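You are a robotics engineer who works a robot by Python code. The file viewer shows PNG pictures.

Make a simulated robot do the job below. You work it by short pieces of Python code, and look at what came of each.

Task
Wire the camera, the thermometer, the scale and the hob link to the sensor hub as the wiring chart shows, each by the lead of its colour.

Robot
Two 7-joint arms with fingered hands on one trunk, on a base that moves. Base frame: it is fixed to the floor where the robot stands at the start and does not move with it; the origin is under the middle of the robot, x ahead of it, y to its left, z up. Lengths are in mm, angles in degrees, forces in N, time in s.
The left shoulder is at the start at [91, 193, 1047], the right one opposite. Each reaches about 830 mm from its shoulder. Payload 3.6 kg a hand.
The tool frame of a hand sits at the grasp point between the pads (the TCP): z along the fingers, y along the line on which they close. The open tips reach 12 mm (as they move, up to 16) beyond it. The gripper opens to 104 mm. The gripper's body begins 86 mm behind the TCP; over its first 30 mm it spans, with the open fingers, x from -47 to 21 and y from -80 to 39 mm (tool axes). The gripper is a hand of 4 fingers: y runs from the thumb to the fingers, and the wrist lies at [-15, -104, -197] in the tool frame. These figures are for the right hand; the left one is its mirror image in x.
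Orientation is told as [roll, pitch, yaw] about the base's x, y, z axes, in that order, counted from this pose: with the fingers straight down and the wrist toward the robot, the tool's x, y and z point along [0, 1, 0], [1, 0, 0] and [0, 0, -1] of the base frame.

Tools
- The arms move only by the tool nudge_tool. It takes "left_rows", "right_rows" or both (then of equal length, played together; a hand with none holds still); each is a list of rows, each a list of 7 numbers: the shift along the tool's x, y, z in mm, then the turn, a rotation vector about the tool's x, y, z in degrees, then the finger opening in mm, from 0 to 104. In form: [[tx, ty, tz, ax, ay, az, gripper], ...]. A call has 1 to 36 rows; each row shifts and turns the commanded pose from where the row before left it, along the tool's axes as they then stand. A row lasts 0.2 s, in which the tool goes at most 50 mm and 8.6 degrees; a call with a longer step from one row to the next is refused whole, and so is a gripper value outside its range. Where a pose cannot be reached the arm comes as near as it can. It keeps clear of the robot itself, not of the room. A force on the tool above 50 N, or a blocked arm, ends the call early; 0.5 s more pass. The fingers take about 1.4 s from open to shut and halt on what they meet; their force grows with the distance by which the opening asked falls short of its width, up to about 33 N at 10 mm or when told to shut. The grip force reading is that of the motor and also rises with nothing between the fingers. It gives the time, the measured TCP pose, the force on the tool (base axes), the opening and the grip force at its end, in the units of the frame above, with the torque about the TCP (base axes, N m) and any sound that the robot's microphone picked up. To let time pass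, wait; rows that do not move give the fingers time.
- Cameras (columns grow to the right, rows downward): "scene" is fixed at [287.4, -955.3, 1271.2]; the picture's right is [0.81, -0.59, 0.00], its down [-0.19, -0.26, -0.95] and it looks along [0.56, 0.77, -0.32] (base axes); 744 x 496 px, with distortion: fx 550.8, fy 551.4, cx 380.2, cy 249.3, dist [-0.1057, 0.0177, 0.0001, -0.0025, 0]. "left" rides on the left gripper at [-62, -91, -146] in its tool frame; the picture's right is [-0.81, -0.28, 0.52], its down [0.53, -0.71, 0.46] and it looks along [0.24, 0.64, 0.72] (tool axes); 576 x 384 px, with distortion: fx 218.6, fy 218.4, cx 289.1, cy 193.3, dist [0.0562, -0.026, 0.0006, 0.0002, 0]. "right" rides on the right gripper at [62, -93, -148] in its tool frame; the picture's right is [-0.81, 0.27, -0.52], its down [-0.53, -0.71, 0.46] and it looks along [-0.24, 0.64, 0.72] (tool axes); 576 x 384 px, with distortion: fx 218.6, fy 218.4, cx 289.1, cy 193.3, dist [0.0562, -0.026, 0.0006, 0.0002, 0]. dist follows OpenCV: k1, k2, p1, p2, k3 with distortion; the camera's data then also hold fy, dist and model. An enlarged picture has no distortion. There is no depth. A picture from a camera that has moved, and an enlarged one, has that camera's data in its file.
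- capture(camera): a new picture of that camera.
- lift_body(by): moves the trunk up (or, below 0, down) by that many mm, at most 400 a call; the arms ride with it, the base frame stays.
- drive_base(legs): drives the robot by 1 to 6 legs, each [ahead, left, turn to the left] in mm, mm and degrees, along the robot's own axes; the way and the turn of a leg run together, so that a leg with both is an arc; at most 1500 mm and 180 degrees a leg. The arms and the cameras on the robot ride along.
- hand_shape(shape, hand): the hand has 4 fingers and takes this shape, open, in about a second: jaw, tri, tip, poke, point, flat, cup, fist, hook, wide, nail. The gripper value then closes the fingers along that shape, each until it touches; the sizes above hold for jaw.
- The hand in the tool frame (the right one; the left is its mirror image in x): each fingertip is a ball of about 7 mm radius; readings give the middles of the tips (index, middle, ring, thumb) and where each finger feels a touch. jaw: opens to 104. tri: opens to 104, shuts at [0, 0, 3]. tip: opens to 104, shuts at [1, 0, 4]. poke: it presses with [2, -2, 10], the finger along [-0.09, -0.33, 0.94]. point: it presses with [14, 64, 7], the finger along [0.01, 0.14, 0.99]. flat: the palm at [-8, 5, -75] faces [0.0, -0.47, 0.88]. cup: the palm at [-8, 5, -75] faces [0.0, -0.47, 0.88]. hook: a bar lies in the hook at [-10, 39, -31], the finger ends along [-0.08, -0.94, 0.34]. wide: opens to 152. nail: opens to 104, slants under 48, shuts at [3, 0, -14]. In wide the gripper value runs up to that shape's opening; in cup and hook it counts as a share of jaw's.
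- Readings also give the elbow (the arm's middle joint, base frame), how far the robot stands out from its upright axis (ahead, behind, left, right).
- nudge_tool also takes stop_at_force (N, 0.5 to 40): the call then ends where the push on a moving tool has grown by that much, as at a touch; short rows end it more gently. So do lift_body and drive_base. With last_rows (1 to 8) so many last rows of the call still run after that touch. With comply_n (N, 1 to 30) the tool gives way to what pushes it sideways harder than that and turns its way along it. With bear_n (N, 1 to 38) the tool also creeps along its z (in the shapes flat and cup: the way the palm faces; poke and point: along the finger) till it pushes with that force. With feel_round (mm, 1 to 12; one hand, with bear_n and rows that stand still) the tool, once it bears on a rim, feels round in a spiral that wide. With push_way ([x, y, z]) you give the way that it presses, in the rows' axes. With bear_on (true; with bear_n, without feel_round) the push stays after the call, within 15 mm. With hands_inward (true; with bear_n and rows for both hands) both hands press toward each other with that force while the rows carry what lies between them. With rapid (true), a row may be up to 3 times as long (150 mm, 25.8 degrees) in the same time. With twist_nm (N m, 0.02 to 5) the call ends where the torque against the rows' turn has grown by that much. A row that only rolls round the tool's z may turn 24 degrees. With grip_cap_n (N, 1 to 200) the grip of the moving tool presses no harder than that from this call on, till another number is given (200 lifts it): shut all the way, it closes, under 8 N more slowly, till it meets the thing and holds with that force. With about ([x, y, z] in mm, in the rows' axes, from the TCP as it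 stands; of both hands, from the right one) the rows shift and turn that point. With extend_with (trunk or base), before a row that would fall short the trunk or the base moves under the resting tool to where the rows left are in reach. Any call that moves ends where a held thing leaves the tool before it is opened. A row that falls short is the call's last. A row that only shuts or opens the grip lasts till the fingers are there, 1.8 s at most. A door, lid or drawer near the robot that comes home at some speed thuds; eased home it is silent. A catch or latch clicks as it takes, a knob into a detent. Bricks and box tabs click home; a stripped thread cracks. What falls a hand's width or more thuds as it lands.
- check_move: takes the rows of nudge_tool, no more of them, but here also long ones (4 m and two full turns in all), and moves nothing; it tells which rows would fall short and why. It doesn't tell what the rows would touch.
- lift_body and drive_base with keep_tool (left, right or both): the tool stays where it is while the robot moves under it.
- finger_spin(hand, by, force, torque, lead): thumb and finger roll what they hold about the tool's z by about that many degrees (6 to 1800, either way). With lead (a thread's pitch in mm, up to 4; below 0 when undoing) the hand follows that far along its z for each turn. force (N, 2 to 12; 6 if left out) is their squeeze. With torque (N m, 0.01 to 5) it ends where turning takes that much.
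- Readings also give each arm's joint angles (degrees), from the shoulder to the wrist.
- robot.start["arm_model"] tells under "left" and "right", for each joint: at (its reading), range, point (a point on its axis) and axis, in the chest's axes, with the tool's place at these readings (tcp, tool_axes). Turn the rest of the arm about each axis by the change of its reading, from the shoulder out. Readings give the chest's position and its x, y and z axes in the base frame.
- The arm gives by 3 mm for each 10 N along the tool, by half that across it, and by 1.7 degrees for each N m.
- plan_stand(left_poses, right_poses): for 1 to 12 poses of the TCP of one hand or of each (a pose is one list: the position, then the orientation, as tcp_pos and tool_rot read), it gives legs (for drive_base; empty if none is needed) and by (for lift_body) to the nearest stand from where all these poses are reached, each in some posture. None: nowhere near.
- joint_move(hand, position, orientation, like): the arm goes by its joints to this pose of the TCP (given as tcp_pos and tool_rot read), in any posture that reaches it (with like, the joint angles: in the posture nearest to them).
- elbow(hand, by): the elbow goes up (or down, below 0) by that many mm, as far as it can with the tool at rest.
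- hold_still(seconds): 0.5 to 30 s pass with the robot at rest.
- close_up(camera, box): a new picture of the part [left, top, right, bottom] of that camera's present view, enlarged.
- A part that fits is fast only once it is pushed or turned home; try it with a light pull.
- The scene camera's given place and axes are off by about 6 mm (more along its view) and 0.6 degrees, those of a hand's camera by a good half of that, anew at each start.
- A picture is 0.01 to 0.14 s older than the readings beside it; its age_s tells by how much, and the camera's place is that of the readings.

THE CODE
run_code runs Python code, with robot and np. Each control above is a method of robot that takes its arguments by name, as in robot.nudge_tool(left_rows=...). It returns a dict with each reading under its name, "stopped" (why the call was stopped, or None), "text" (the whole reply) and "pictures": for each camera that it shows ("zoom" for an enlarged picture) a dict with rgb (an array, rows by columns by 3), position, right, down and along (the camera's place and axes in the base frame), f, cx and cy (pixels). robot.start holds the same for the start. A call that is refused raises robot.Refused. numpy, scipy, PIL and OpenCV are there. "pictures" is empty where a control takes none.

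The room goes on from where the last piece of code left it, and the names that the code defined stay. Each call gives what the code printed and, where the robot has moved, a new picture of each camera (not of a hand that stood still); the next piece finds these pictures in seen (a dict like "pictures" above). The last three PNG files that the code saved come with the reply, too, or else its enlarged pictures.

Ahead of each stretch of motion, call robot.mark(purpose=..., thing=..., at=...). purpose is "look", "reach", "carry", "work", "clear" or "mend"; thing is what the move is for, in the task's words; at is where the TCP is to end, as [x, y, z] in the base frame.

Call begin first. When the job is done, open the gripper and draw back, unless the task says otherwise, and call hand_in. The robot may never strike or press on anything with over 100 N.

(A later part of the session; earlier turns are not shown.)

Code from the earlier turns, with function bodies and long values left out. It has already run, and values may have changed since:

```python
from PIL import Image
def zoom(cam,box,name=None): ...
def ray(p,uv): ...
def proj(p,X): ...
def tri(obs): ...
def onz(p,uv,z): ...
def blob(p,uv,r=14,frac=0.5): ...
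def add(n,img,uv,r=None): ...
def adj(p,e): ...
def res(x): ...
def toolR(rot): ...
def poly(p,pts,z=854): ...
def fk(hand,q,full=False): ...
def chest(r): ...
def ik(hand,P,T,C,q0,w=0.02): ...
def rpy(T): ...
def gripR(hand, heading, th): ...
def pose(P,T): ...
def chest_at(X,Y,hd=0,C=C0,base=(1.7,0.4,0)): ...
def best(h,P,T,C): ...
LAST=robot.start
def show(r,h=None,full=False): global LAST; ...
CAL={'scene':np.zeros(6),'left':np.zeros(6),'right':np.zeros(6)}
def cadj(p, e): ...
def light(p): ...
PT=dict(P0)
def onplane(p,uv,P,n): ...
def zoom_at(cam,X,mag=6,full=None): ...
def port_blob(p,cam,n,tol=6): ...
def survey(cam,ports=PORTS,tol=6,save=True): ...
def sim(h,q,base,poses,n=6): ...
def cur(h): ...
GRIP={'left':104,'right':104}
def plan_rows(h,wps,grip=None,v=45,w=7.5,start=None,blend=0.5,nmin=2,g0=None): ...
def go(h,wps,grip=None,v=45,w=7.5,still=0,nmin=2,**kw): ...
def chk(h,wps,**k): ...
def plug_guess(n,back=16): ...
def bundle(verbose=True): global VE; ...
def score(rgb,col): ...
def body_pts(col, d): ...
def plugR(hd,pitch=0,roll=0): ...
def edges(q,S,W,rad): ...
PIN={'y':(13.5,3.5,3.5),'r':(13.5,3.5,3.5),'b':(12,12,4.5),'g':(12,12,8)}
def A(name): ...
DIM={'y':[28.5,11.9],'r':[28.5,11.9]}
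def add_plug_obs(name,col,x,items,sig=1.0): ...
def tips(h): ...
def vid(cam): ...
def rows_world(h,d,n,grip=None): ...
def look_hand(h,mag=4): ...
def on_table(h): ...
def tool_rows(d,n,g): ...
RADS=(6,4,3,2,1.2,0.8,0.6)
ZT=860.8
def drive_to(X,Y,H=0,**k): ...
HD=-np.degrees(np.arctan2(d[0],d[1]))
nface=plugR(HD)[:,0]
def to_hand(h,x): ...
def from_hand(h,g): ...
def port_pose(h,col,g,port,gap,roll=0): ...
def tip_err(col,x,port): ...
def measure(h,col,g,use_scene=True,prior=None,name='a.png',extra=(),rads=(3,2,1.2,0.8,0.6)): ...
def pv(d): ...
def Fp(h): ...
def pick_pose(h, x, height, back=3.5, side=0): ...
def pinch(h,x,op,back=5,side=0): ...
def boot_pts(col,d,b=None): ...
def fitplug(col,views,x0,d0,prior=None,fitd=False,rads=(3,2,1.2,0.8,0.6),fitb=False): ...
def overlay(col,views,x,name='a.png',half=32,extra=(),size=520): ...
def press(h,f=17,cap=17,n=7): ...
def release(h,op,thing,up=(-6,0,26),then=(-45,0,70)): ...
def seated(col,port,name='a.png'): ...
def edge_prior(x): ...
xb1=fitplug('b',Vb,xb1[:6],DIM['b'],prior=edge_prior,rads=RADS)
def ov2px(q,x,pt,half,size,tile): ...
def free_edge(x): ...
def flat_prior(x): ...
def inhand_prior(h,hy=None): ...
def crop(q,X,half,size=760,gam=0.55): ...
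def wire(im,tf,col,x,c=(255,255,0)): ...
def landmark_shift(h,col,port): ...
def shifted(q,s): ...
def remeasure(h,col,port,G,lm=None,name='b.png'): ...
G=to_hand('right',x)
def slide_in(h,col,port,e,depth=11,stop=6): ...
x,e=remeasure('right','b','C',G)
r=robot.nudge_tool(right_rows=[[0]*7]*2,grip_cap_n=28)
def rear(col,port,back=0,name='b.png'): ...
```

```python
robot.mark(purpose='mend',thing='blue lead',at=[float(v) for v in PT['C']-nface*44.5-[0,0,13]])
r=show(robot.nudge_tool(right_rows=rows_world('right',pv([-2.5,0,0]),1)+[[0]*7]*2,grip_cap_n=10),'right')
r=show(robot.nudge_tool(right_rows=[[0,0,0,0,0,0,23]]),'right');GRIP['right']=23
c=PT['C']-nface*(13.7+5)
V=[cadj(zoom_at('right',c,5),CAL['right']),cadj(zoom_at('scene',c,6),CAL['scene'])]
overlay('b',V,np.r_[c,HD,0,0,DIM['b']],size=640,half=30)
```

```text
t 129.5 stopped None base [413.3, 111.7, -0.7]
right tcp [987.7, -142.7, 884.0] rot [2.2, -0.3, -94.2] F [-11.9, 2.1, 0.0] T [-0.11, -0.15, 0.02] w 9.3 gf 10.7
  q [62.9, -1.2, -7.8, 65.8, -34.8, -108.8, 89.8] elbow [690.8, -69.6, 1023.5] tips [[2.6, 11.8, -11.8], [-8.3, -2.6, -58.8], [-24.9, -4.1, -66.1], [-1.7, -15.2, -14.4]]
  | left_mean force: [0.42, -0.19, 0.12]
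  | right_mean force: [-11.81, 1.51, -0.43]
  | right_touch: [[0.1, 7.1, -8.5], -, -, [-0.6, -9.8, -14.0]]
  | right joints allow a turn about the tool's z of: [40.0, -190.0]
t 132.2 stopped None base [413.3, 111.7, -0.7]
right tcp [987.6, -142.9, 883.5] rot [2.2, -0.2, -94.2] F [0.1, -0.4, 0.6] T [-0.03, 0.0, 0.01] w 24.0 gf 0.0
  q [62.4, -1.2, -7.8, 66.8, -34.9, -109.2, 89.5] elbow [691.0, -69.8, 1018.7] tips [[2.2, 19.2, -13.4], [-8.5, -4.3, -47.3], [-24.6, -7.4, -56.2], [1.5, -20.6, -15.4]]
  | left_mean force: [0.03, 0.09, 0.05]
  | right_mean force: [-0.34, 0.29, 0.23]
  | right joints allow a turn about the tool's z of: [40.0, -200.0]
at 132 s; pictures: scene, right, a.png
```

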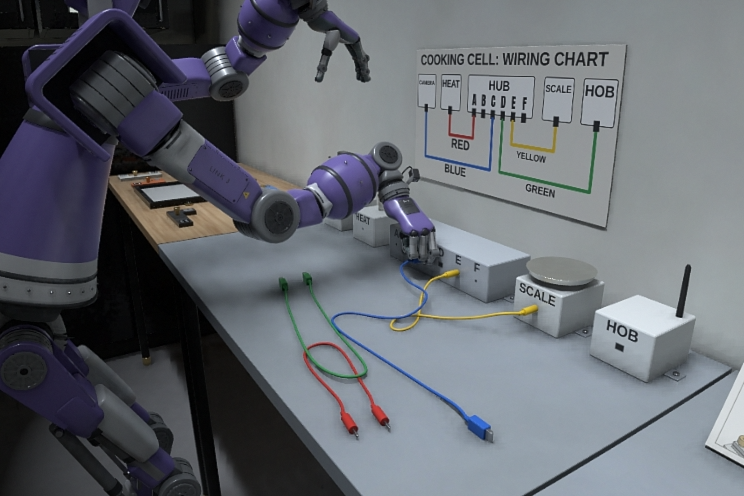

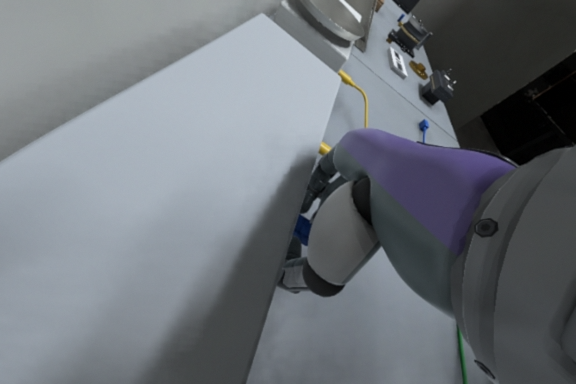

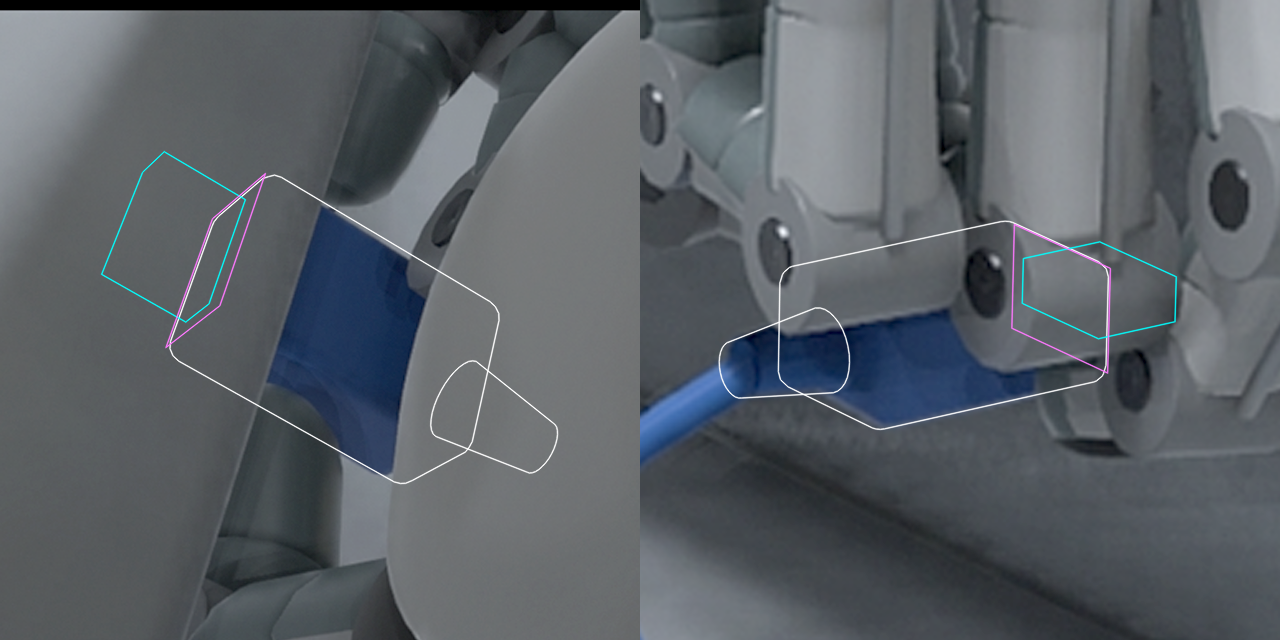

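```python
Tb=gripR('right',HD,0)
Pb=PT['C']-nface*45-Tb[:,1]*(-1.0);Pb[2]=PT['C'][2]-13.6
r=go('right',[(Pb,Tb)],v=10,still=1)
V=[cadj(zoom_at('right',c,5),CAL['right']),cadj(zoom_at('scene',c,6),CAL['scene'])]
x=fitplug('b',V[1:],np.r_[c,HD,0,0],DIM['b'],prior=lambda y:[tip_err('b',y,'C')[1]/0.1,(y[3]-HD)/1]);print(tip_err('b',x,'C'))
overlay('b',V,x,size=700,half=34,extra=tips('right')[[0,3]])
a,_=crop(V[1],c+nface*8,22);Image.fromarray(a).save('b.png')
```

```text
t 133.6 stopped None base [413.3, 111.7, -0.7]
right tcp [962.0, -140.1, 881.4] rot [0.3, -0.3, -94.2] F [0.2, 0.5, 0.2] T [-0.01, 0.02, 0.01] w 22.9 gf 0.1
  q [58.8, -1.0, -8.3, 73.1, -35.6, -113.1, 87.1] elbow [679.0, -71.0, 1005.4] tips [[2.2, 19.2, -13.4], [-8.5, -4.3, -47.3], [-25.2, -6.9, -55.4], [2.0, -19.2, -14.1]]
  | right joints allow a turn about the tool's z of: [50.0, -210.0]
[ 5.61 -0.    0.3   0.    1.19  2.17]
at 134 s; pictures: scene, right, a.png, b.png
```

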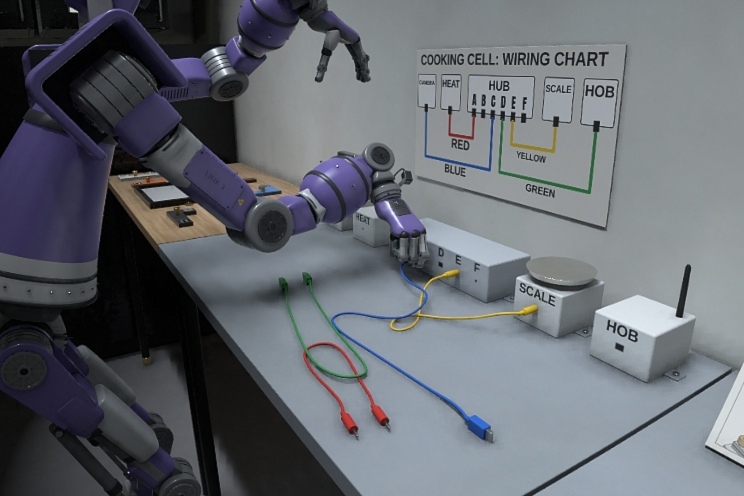

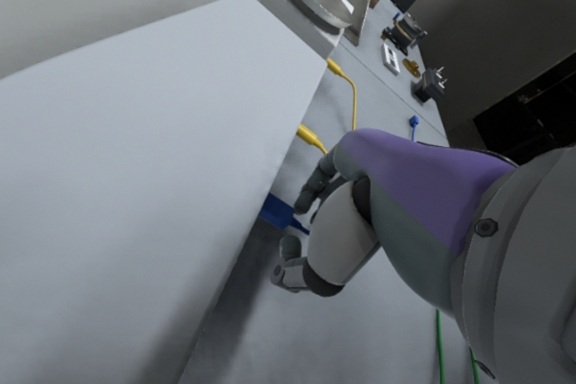

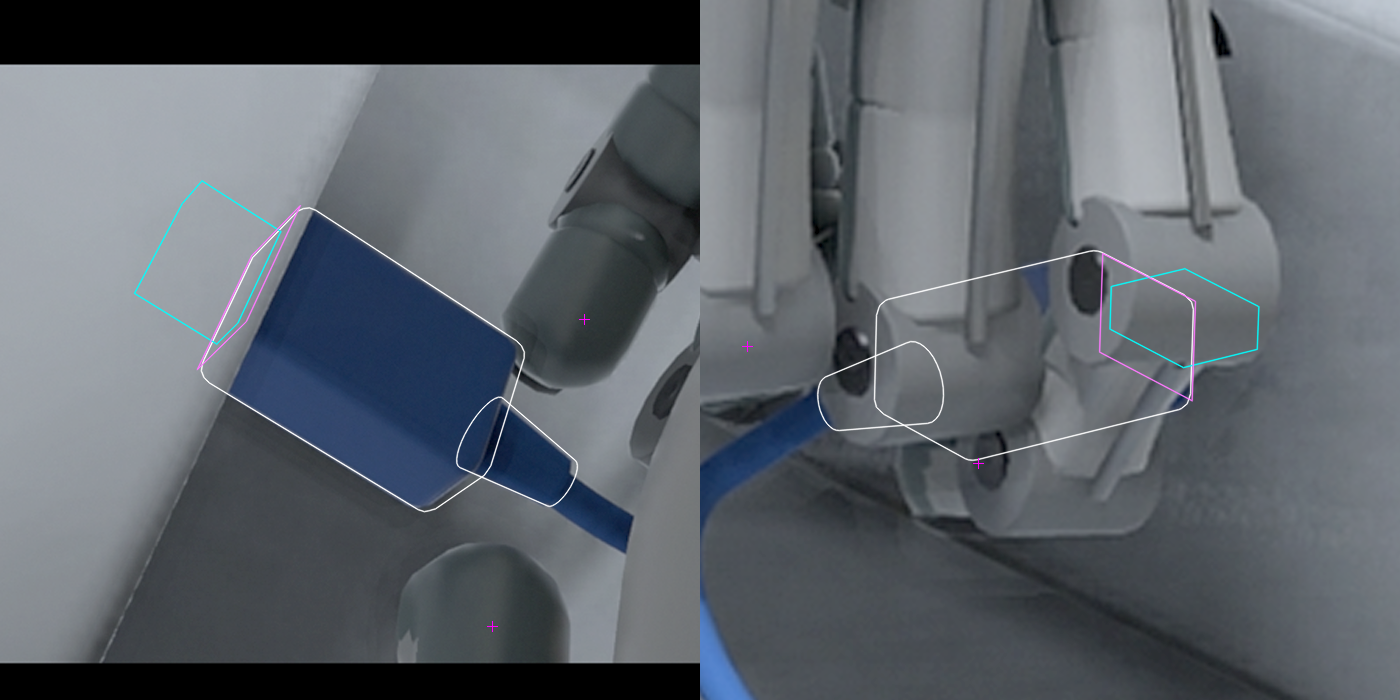

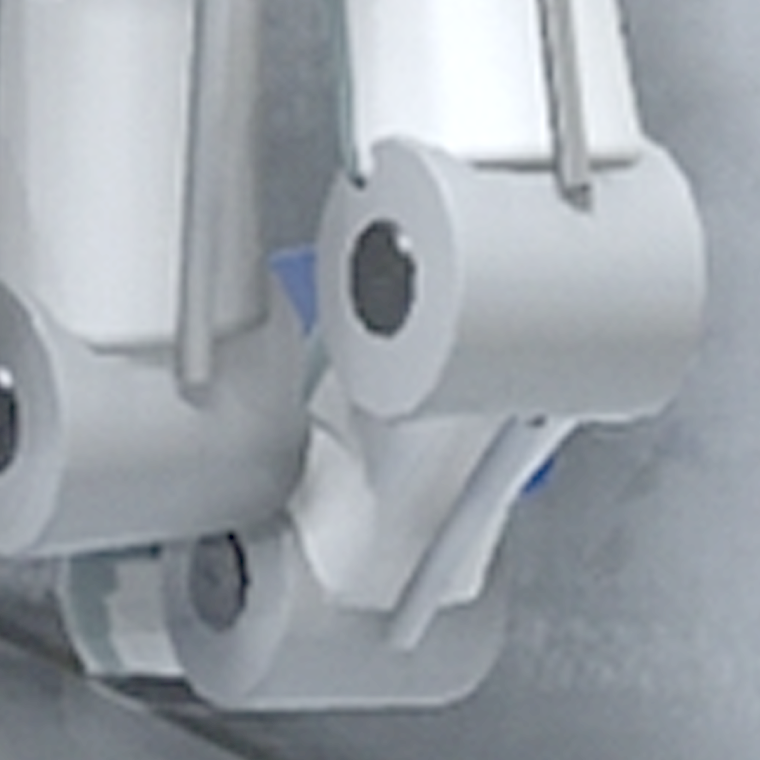

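```python
robot.mark(purpose='work',thing='blue lead',at=[float(v) for v in PT['C']-nface*35-[0,0,13]])
rows=rows_world('right',pv([-2.5,0,0.6]),1,grip=18)+[[0,0,0,0,0,0,3]]*2;GRIP['right']=3
r=show(robot.nudge_tool(right_rows=rows,grip_cap_n=10),'right')
def shove(h,f,n,g=3,cap=10):
    P,T=cur(h);way=[float(v) for v in T.T@nface]
    r=show(robot.nudge_tool(**{h+'_rows':[[0,0,0,0,0,0,g]]*n},bear_n=f,push_way=way,grip_cap_n=cap),h)
    print('went',(cur(h)[0]-P)@nface,'F',Fp(h),'TCP from face',(cur(h)[0]-PT['C'])@nface);return 'heard' in r['text']
pr=zoom_at('right',c-nface*8,5);Image.fromarray((255*(pr['rgb']/255.)**0.6).astype(np.uint8)).save('a.png')
if LAST['right_width']<9:
    ok=shove('right',18,9)
    rear('b','C')
```

```text
t 135.9 stopped None base [413.3, 111.7, -0.7]
right tcp [960.1, -139.7, 883.6] rot [0.3, -0.3, -94.2] F [-0.8, -0.5, 0.3] T [0.01, 0.02, 0.0] w 2.0 gf 1.9
  q [58.4, -0.8, -8.3, 74.2, -35.7, -113.8, 86.6] elbow [676.8, -70.9, 1005.9] tips [[3.4, 6.1, -13.4], [-8.2, -3.3, -54.6], [-25.3, -6.0, -63.4], [2.4, -10.7, -15.8]]
  | left_mean force: [-0.05, 0.24, 0.13]
  | right_mean force: [-0.94, -0.55, 0.27]
  | right_touch: [[4.6, 1.3, -12.6], -, -, [2.7, -5.0, -13.0]]
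  | right joints allow a turn about the tool's z of: [60.0, -210.0]
t 138.0 stopped None base [413.2, 111.7, -0.8]
right tcp [966.5, -142.8, 883.3] rot [0.1, -0.3, -94.4] F [-18.0, 0.0, 2.6] T [-0.02, -0.26, -0.09] w 2.0 gf 0.7
  q [60.3, -1.1, -7.8, 70.4, -35.5, -112.4, 87.5] elbow [680.0, -70.3, 1012.0] tips [[3.0, 8.6, -10.8], [-9.4, -3.8, -49.2], [-25.0, -6.3, -57.1], [0.7, -11.1, -14.3]]
  | left_mean force: [-0.01, -0.25, -0.27]
  | right_mean force: [-11.56, -0.3, 0.84]
  | right_touch: [[6.3, 6.7, -13.0], -, -, [6.6, -8.6, -14.9]]
  | right joints allow a turn about the tool's z of: [40.0, -200.0]
  | heard: snap
went 6.597205872834426 F [-11.51  -1.09   0.84] TCP from face -35.673618802469974
at 138 s; pictures: scene, right, a.png, b.png
```

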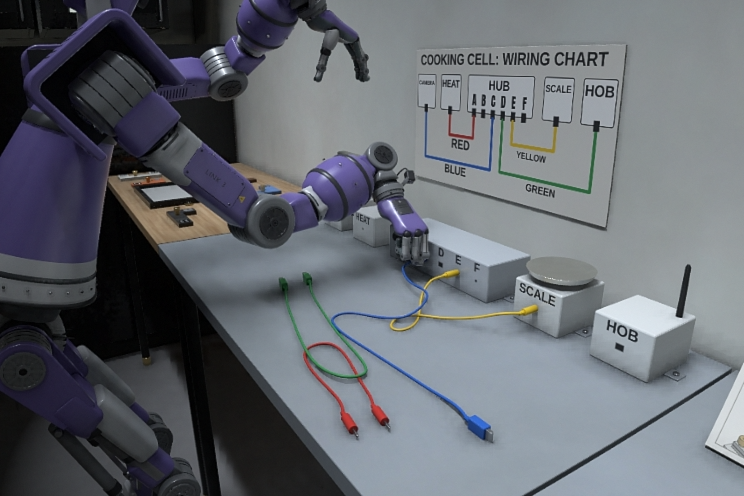

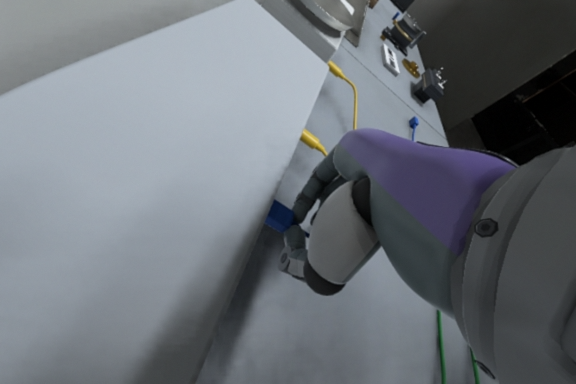

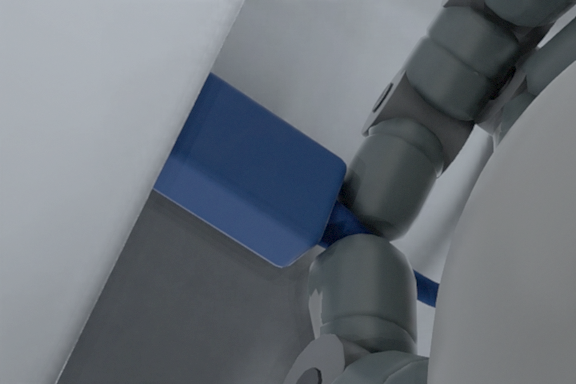

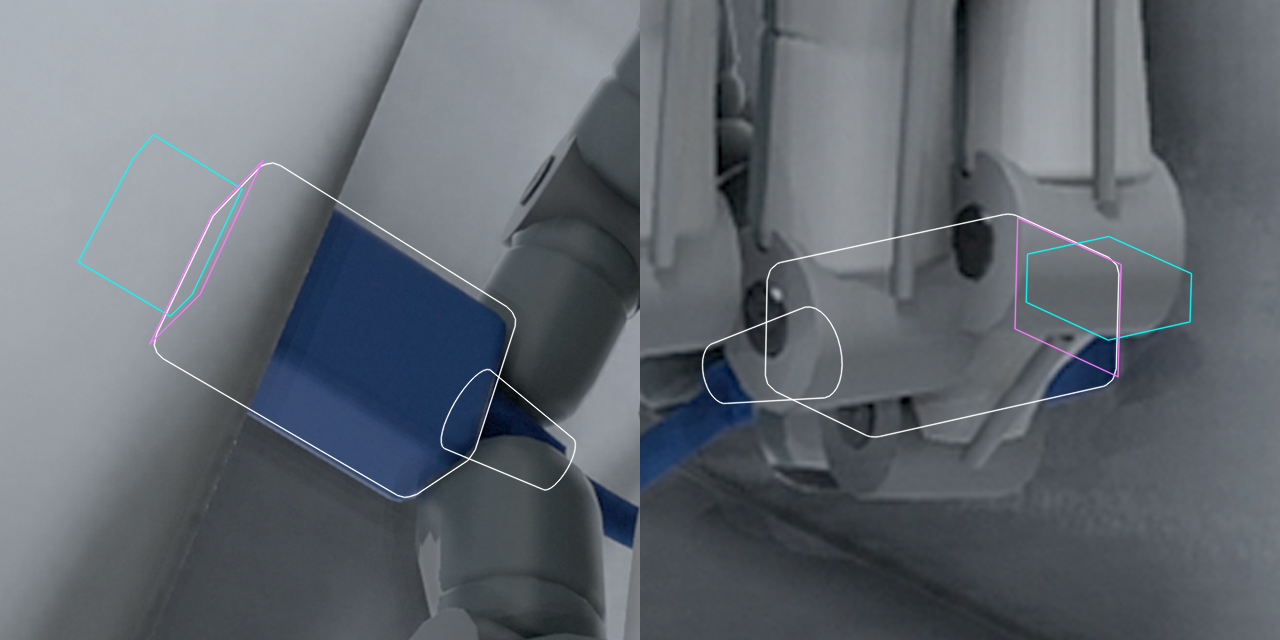

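```python
def release(h,op,thing,wps,ease=-4,v=30):
    P,T=cur(h);robot.mark(purpose='clear',thing=thing,at=[float(v_) for v_ in wps[-1][0]])
    rows=rows_world(h,pv([ease,0,0]),1)+[[0,0,0,0,0,0,op]];GRIP[h]=op
    P1=P+pv([ease+2,0,0])
    rows+=plan_rows(h,[(P1+pv([-4,0,24]),T)]+wps,start=(P1,T),v=v,grip=op)
    return show(robot.nudge_tool(**{h+'_rows':rows}),h)
r=release('right',24,'blue lead',[([900,-250,945],gripR('right',-18,0))])
seated('b','C','b.png')
Vb=[cadj(zoom_at('scene',xb1[:3],6),CAL['scene'])]
xb1=fitplug('b',Vb,xb1[:6],DIM['b'],prior=edge_prior,rads=RADS);print(xb1);overlay('b',Vb,xb1)
robot.mark(purpose='reach',thing='blue lead',at=[float(xb1[0]),float(xb1[1]),865])
r=drive_to(410,-80)
def sweep_start(x,side,height,op=52):
    # side=+1: the thumb pushes toward the index; -1: the index pushes toward the thumb
    T=gripR('right',x[3],0);tipy=26.5
    P=x[:3]-T[:,0]*1+T[:,1]*side*(tipy-x[8]/2-3.5);P[2]=ZT+height;return P,T
P2,T2=sweep_start(xb1,1,30)
P,T=cur('right')
wps=[(P+[-90,-80,-5],gripR('right',-55,0)),(P2+[8,8,18],gripR('right',-88,0)),(P2,T2)]
chk('right',wps+[(P2+T2@[0,32,20],T2)],grip=52)
```

```text
t 140.8 stopped None base [413.3, 111.7, -0.7]
right tcp [905.4, -249.7, 946.2] rot [0.0, 0.3, -107.5] F [0.2, 0.6, -0.1] T [-0.03, 0.03, -0.02] w 24.8 gf 0.1
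  q [59.3, -3.0, 14.9, 87.9, -55.5, -115.9, 67.7] elbow [679.7, -72.1, 1008.7] tips [[2.1, 18.9, -14.2], [-9.1, -4.3, -47.5], [-24.8, -7.2, -55.3], [2.6, -20.3, -15.5]]
  | right joints allow a turn about the tool's z of: [100.0, -290.0]
C depth etc [ 8.99  0.02  0.17  0.05  0.88 -0.18] of 9
[ 708.07 -581.87  869.15  -93.23   -0.03   90.14   27.4    16.7    12.  ]
t 143.0 stopped None base [411.5, -80.2, -0.8]
left tcp [958.7, -105.2, 1248.2] rot [0.1, 0.0, -0.8] F [-0.3, 0.3, -0.1] T [-0.02, 0.01, -0.02] w 103.8 gf 0.1
  q [111.7, 5.4, -48.5, 83.8, 44.8, -115.0, 53.7] elbow [779.2, 118.5, 1259.0] tips [[-5.7, 57.8, 3.2], [10.3, 59.4, 3.9], [27.9, 59.6, 0.0], [0.0, -59.6, 1.7]]
right tcp [901.3, -443.7, 944.4] rot [0.0, 0.1, -107.6] F [-0.3, -0.1, -0.4] T [0.0, -0.01, -0.02] w 24.8 gf 0.1
  q [59.3, -2.9, 14.8, 87.7, -55.4, -115.8, 67.8] elbow [674.3, -264.4, 1005.4] tips [[2.1, 18.9, -14.2], [-9.1, -4.3, -47.5], [-24.8, -7.2, -55.3], [2.6, -20.3, -15.5]]
every row is in reach
right fingertips at the last pose, as now bent (base frame): [[639.0, -578.0, 885.0], [664.0, -568.0, 918.0], [668.0, -553.0, 926.0], [679.0, -580.0, 886.0]]
at 143 s; pictures: scene, right, left, b.png, a.png
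```

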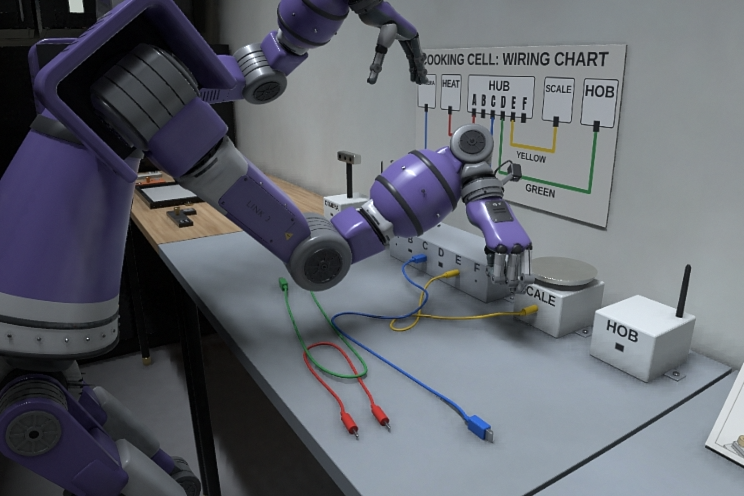

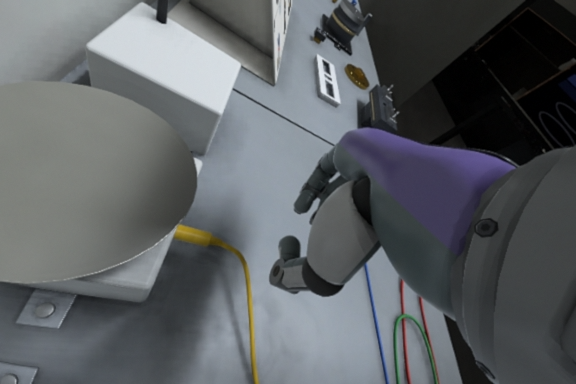

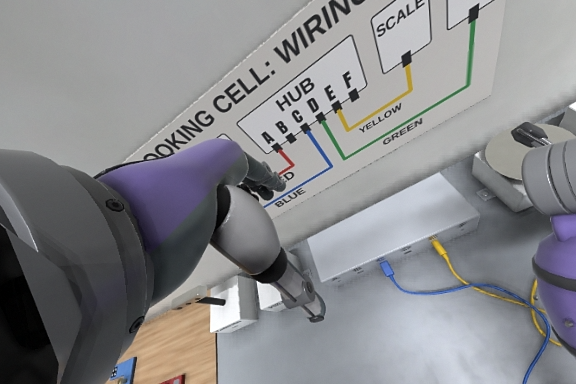

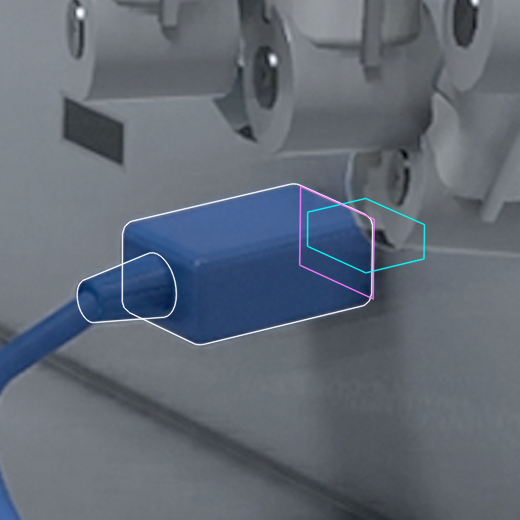

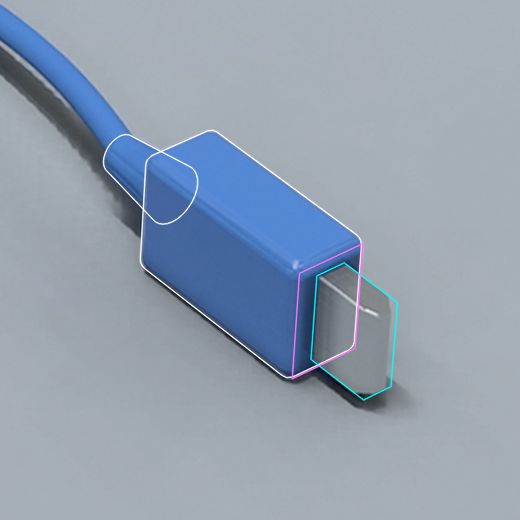

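```python
P2,T2=sweep_start(xb1,1,20)
wps=[(P+[-90,-80,-5],gripR('right',-55,0)),(P2+[8,8,25],gripR('right',-88,0)),(P2,T2)]
r=go('right',wps,grip=52,v=38,still=1)
V=[cadj(zoom_at('right',xb1[:3],4),CAL['right']),cadj(zoom_at('scene',xb1[:3]+[15,0,10],6),CAL['scene'])]
x=fitplug('b',V,xb1[:6],DIM['b'],prior=edge_prior,rads=RADS);print(x,fitplug.n);overlay('b',V,x,extra=tips('right')[[0,3]],half=50,size=700)
P,T=cur('right');print('b1',T.T@(x[:3]-P))
```

```text
t 146.0 stopped None base [411.5, -79.8, -0.8]
right tcp [691.3, -579.1, 881.5] rot [0.1, 0.0, 176.8] F [-0.4, 0.6, 0.3] T [-0.01, 0.0, -0.01] w 51.6 gf 0.0
  q [70.9, -0.7, 71.5, 86.6, -85.2, -109.6, 97.5] elbow [704.1, -298.0, 1039.2] tips [[0.1, 31.8, -11.5], [-9.1, -4.3, -47.5], [-24.8, -7.2, -55.3], [1.2, -34.4, -12.3]]
  | right joints allow a turn about the tool's z of: [90.0, -360.0]
[ 707.81 -582.02  869.24  -93.26   -0.03   90.05   27.4    16.7    12.  ] [(0, 0, 82), (0, 1, 7), (1, 0, 97), (1, 1, 13)]
b1 [  1.97 -16.65  12.26]
at 146 s; pictures: scene, right, a.png
```

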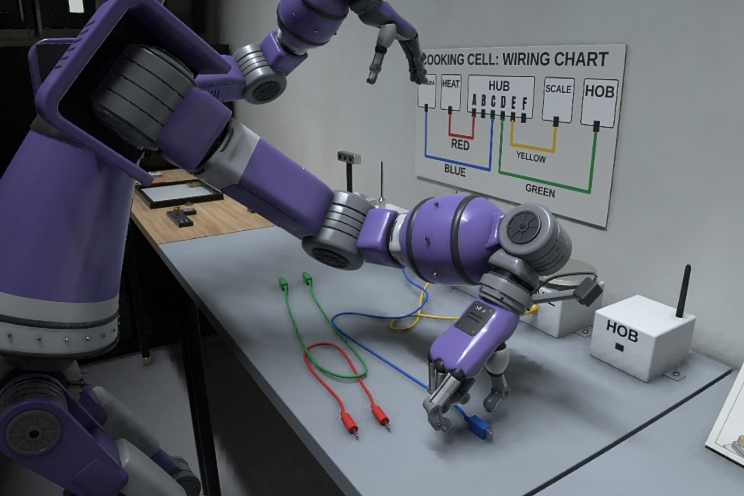

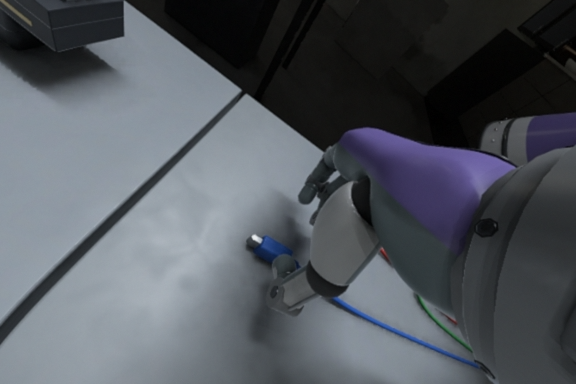

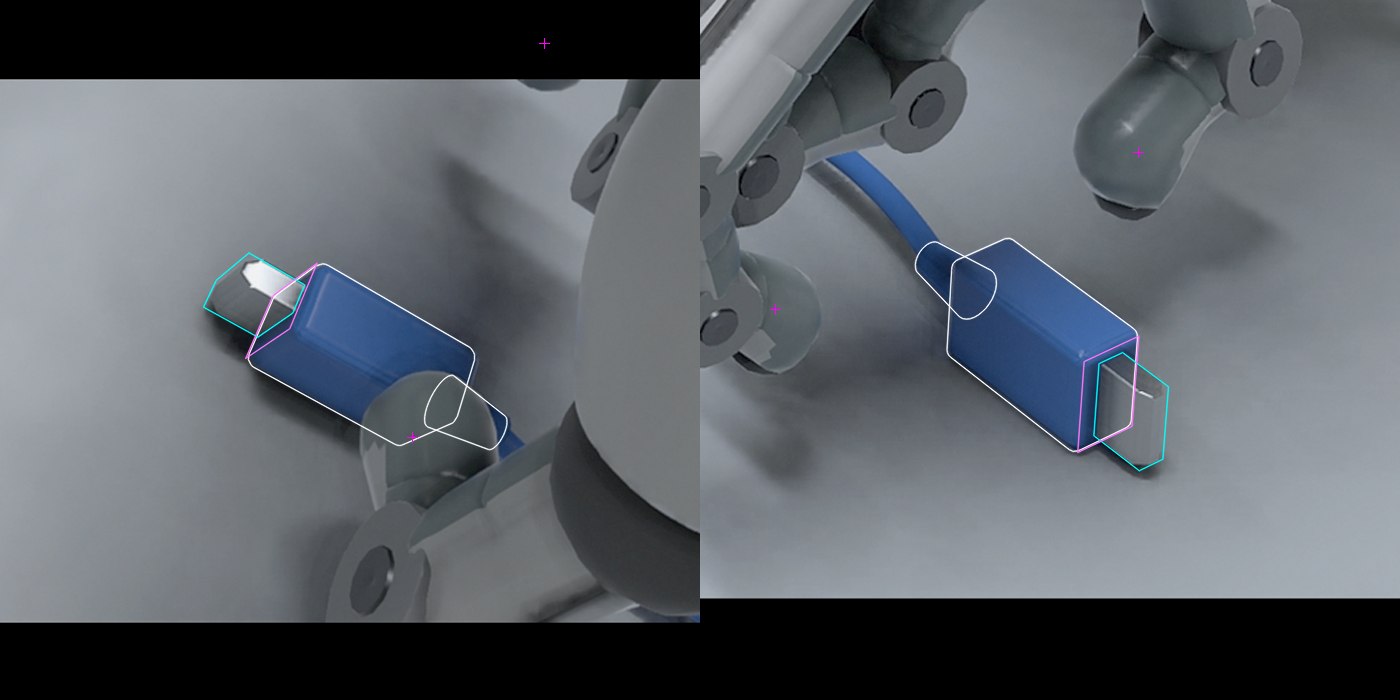

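```python
robot.mark(purpose='work',thing='blue lead',at=[float(v) for v in P+T@[1,31,9]])
rows=tool_rows([1,1,17.5],2,52)+tool_rows([0,3,0],1,52)+tool_rows([0,12,-7],3,52)+tool_rows([0,5,-2.5],1,52)+tool_rows([0,10,1.2],2,52)
P1=P+T@[1,31,9.2]
xp=np.r_[x[:3]+T[:,1]*14.6,x[3],0,0,DIM['b']];xp[2]=ZT+6
Pp,Tp=pick_pose('right',xp,17,back=4.5,side=0.6)
rows+=plan_rows('right',[(P1+[0,0,2]-T[:,1]*6,T),(Pp,Tp)],start=(P1,T),grip=27,v=10)+[[0,0,0,0,0,0,27]];GRIP['right']=27
r=show(robot.nudge_tool(right_rows=rows),'right')
V=[cadj(zoom_at('right',xp[:3],5),CAL['right']),cadj(zoom_at('scene',xp[:3],6),CAL['scene'])]
P,T=cur('right')
x=fitplug('b',V,xp[:6],DIM['b'],prior=flat_prior,rads=RADS);print(x,fitplug.n,T.T@(x[:3]-P));overlay('b',V,x,size=700,half=45,extra=tips('right')[[0,3]])
```

```text
t 149.3 stopped None base [411.5, -79.8, -0.8]
right tcp [693.6, -573.5, 869.8] rot [0.1, 0.0, 176.9] F [-0.2, -0.9, -0.3] T [-0.02, -0.03, 0.01] w 26.6 gf 0.2
  q [70.7, -1.8, 72.5, 86.1, -84.8, -108.4, 99.0] elbow [702.2, -291.4, 1038.3] tips [[2.8, 21.2, -15.2], [-9.1, -4.3, -47.5], [-24.8, -7.2, -55.3], [1.8, -20.6, -15.5]]
  | right joints allow a turn about the tool's z of: [90.0, -360.0]
[ 699.54 -581.58  866.66  -96.76   -0.03   -0.01   27.4    16.7    12.  ] [(0, 0, 67), (0, 1, 4), (1, 0, 8), (1, 1, 2)] [ 7.74 -6.37  3.15]
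at 149 s; pictures: scene, right, a.png
```

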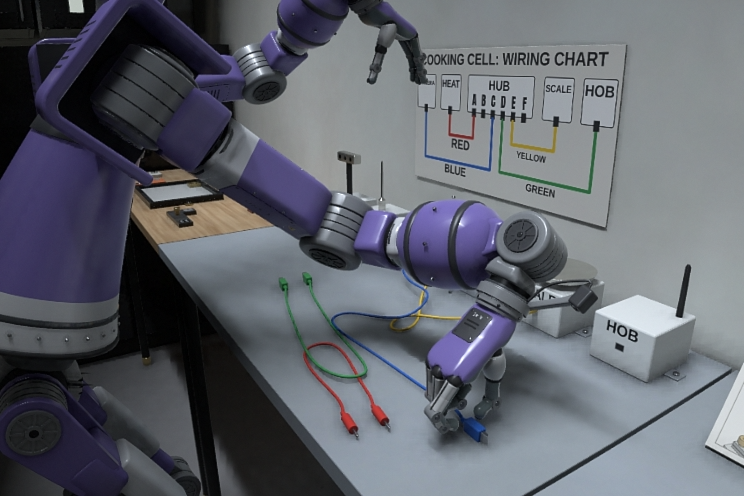

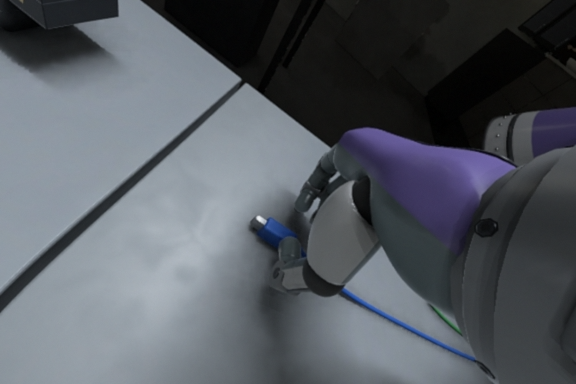

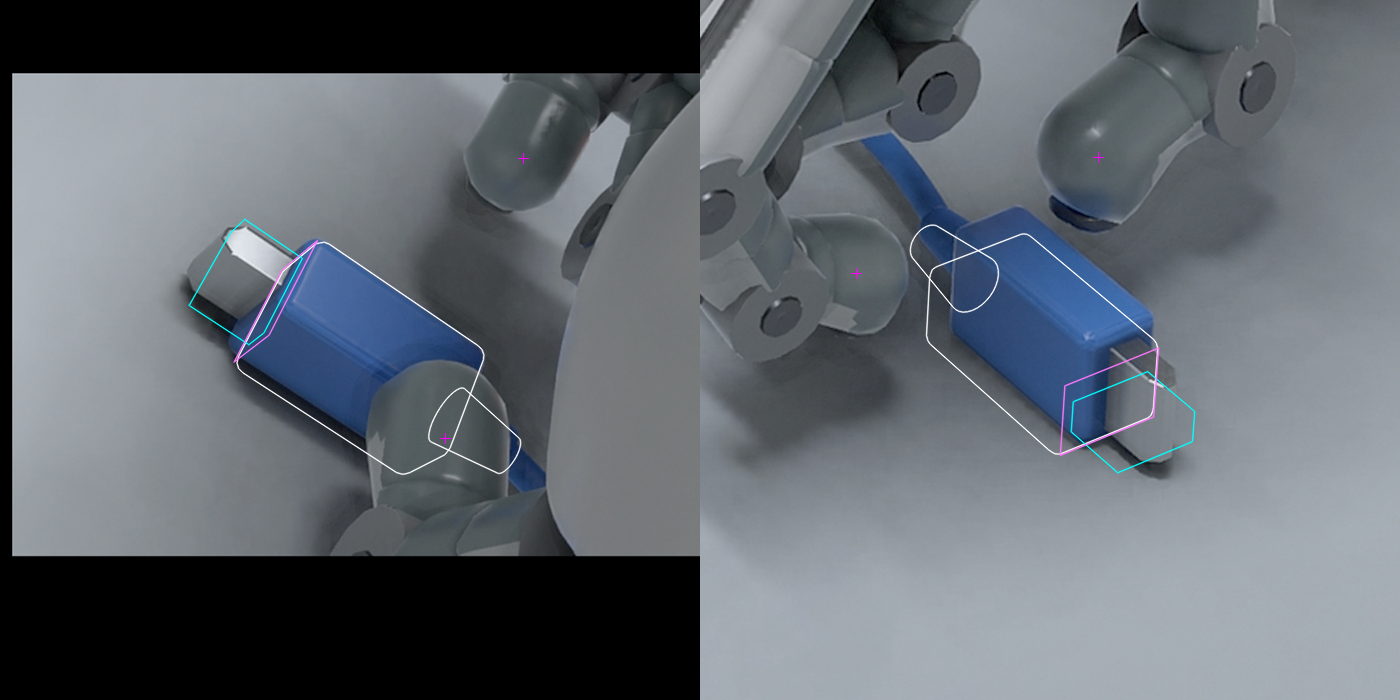

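```python
x=fitplug('b',V,np.r_[701,-581.5,869,-94,0,90],DIM['b'],prior=lambda y:[y[4]/0.5],rads=RADS);print(x,fitplug.n,T.T@(x[:3]-P))
yc=(T.T@(x[:3]-P))[1];xc=(T.T@(x[:3]-P))[0]
gap=(yc-6)-(-13.5);print('gap',gap)
robot.mark(purpose='mend',thing='blue lead',at=[float(v) for v in P+T@[xc-2,gap+25,4]])
rows=tool_rows([xc-2.5,gap-2.5,2],1,27)+tool_rows([0,0.5,7],1,27)+tool_rows([0,2,0],1,27)+tool_rows([0,12,-7.5],3,27)+tool_rows([0,7,0.5],2,27)+tool_rows([0,6,2.3],2,27)+[[0,0,0,0,0,0,27]]*2
r=show(robot.nudge_tool(right_rows=rows),'right')
xp=np.r_[x[:3]+T[:,1]*15,x[3],0,0,DIM['b']];xp[2]=ZT+6
V=[cadj(zoom_at('right',xp[:3],5),CAL['right']),cadj(zoom_at('scene',xp[:3],6),CAL['scene'])]
P,T=cur('right')
x=fitplug('b',V,xp[:6],DIM['b'],rads=RADS);print(x,fitplug.n,T.T@(x[:3]-P));overlay('b',V,x,size=700,half=40,extra=tips('right')[[0,3]])
```

```text
[ 700.67 -582.04  869.38  -96.43    0.08   92.19   27.4    16.7    12.  ] [(0, 0, 77), (0, 1, 5), (1, 0, 103), (1, 1, 16)] [ 8.15 -7.52  0.43]
gap -0.022212156143474715
t 151.8 stopped None base [411.5, -79.8, -0.8]
right tcp [669.4, -576.0, 865.9] rot [0.1, 0.0, 176.9] F [0.3, 0.9, 0.5] T [-0.03, 0.01, 0.02] w 26.6 gf 0.1
  q [69.0, -2.2, 74.2, 90.3, -84.5, -106.9, 95.4] elbow [695.4, -292.2, 1031.6] tips [[2.1, 21.0, -13.2], [-9.1, -4.3, -47.5], [-24.8, -7.2, -55.3], [1.8, -20.6, -15.5]]
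  | left_mean force: [0.1, -0.06, 0.15]
  | right_mean force: [0.07, -0.25, -0.02]
  | right joints allow a turn about the tool's z of: [100.0, -360.0]
[ 683.34 -578.88  867.95  -97.34    0.19  -12.33   27.4    16.7    12.  ] [(0, 0, 101), (0, 1, 10), (1, 0, 89), (1, 1, 17)] [  2.13 -14.08  -2.04]
at 152 s; pictures: scene, right, a.png
```

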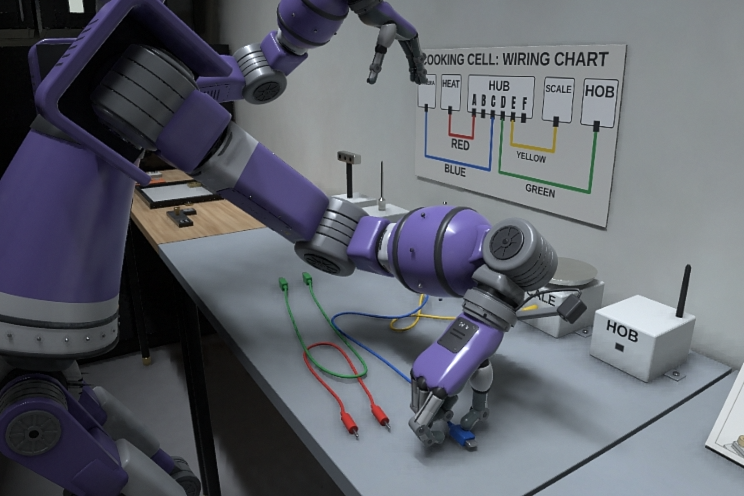

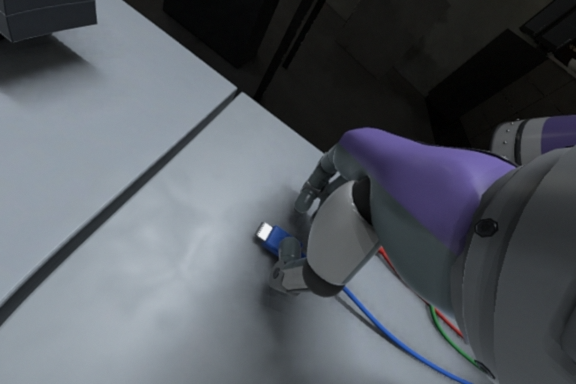

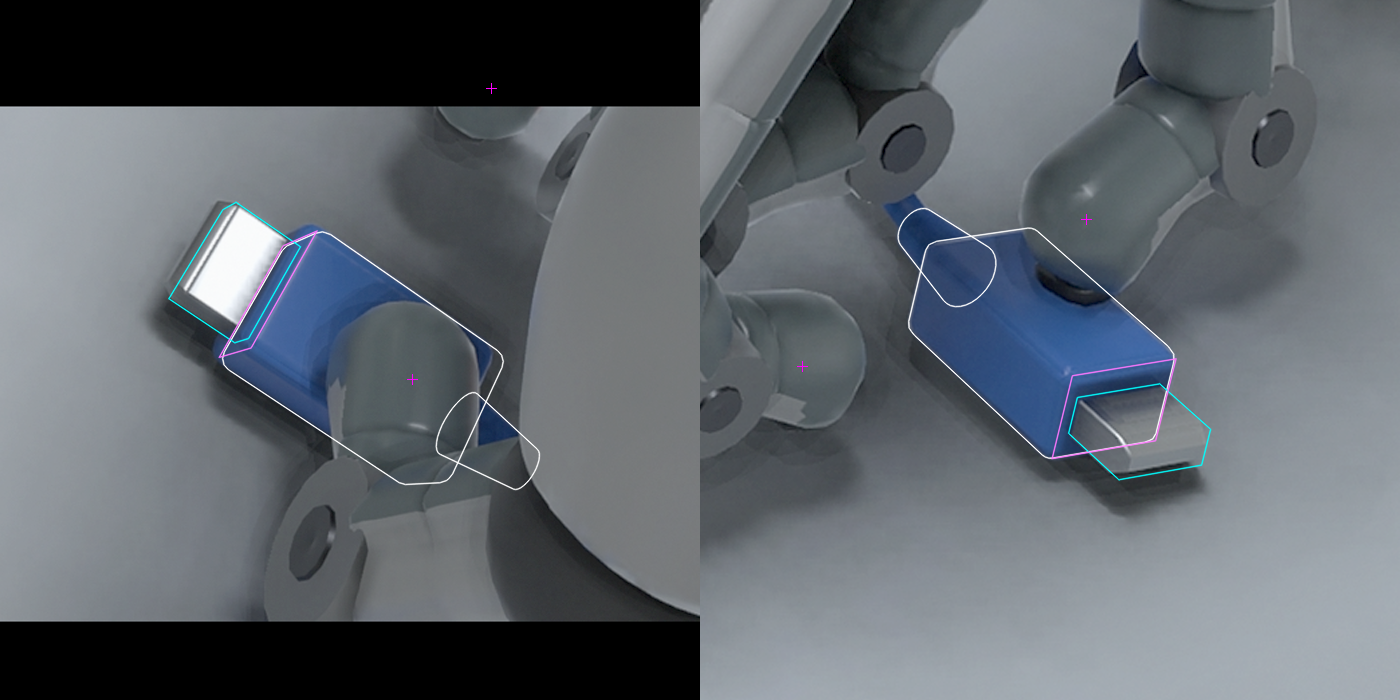

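```python
rows=tool_rows([0,4,1.6],2,27)+[[0,0,0,0,0,0,27]]*4+tool_rows([0,0,-3.5],2,27)+[[0,0,0,0,0,0,27]]*2
r=show(robot.nudge_tool(right_rows=rows),'right')
V=[cadj(zoom_at('right',xp[:3],5),CAL['right']),cadj(zoom_at('scene',xp[:3],6),CAL['scene'])]
P,T=cur('right')
x=fitplug('b',V,x[:6],DIM['b'],rads=RADS);print(x,fitplug.n,T.T@(x[:3]-P));overlay('b',V,x,size=700,half=40,extra=tips('right')[[0,3]])
```

```text
t 153.9 stopped None base [411.5, -79.8, -0.8]
right tcp [664.1, -576.8, 869.5] rot [0.1, 0.0, 176.9] F [0.1, 0.6, 0.1] T [0.0, -0.03, -0.03] w 26.6 gf 0.0
  q [68.8, -2.1, 74.2, 91.3, -84.6, -107.0, 94.3] elbow [695.7, -290.3, 1030.0] tips [[2.1, 21.0, -13.2], [-9.1, -4.3, -47.5], [-24.8, -7.2, -55.3], [1.8, -20.6, -15.5]]
  | left_mean force: [-0.29, -0.2, -0.05]
  | right_mean force: [0.45, -0.23, 0.03]
  | right joints allow a turn about the tool's z of: [100.0, -360.0]
[ 682.75 -578.39  866.21  -97.35    0.07   -3.74   27.4    16.7    12.  ] [(0, 0, 73), (1, 0, 89), (1, 1, 17)] [  0.57 -18.71   3.29]
at 154 s; pictures: scene, right, a.png
```

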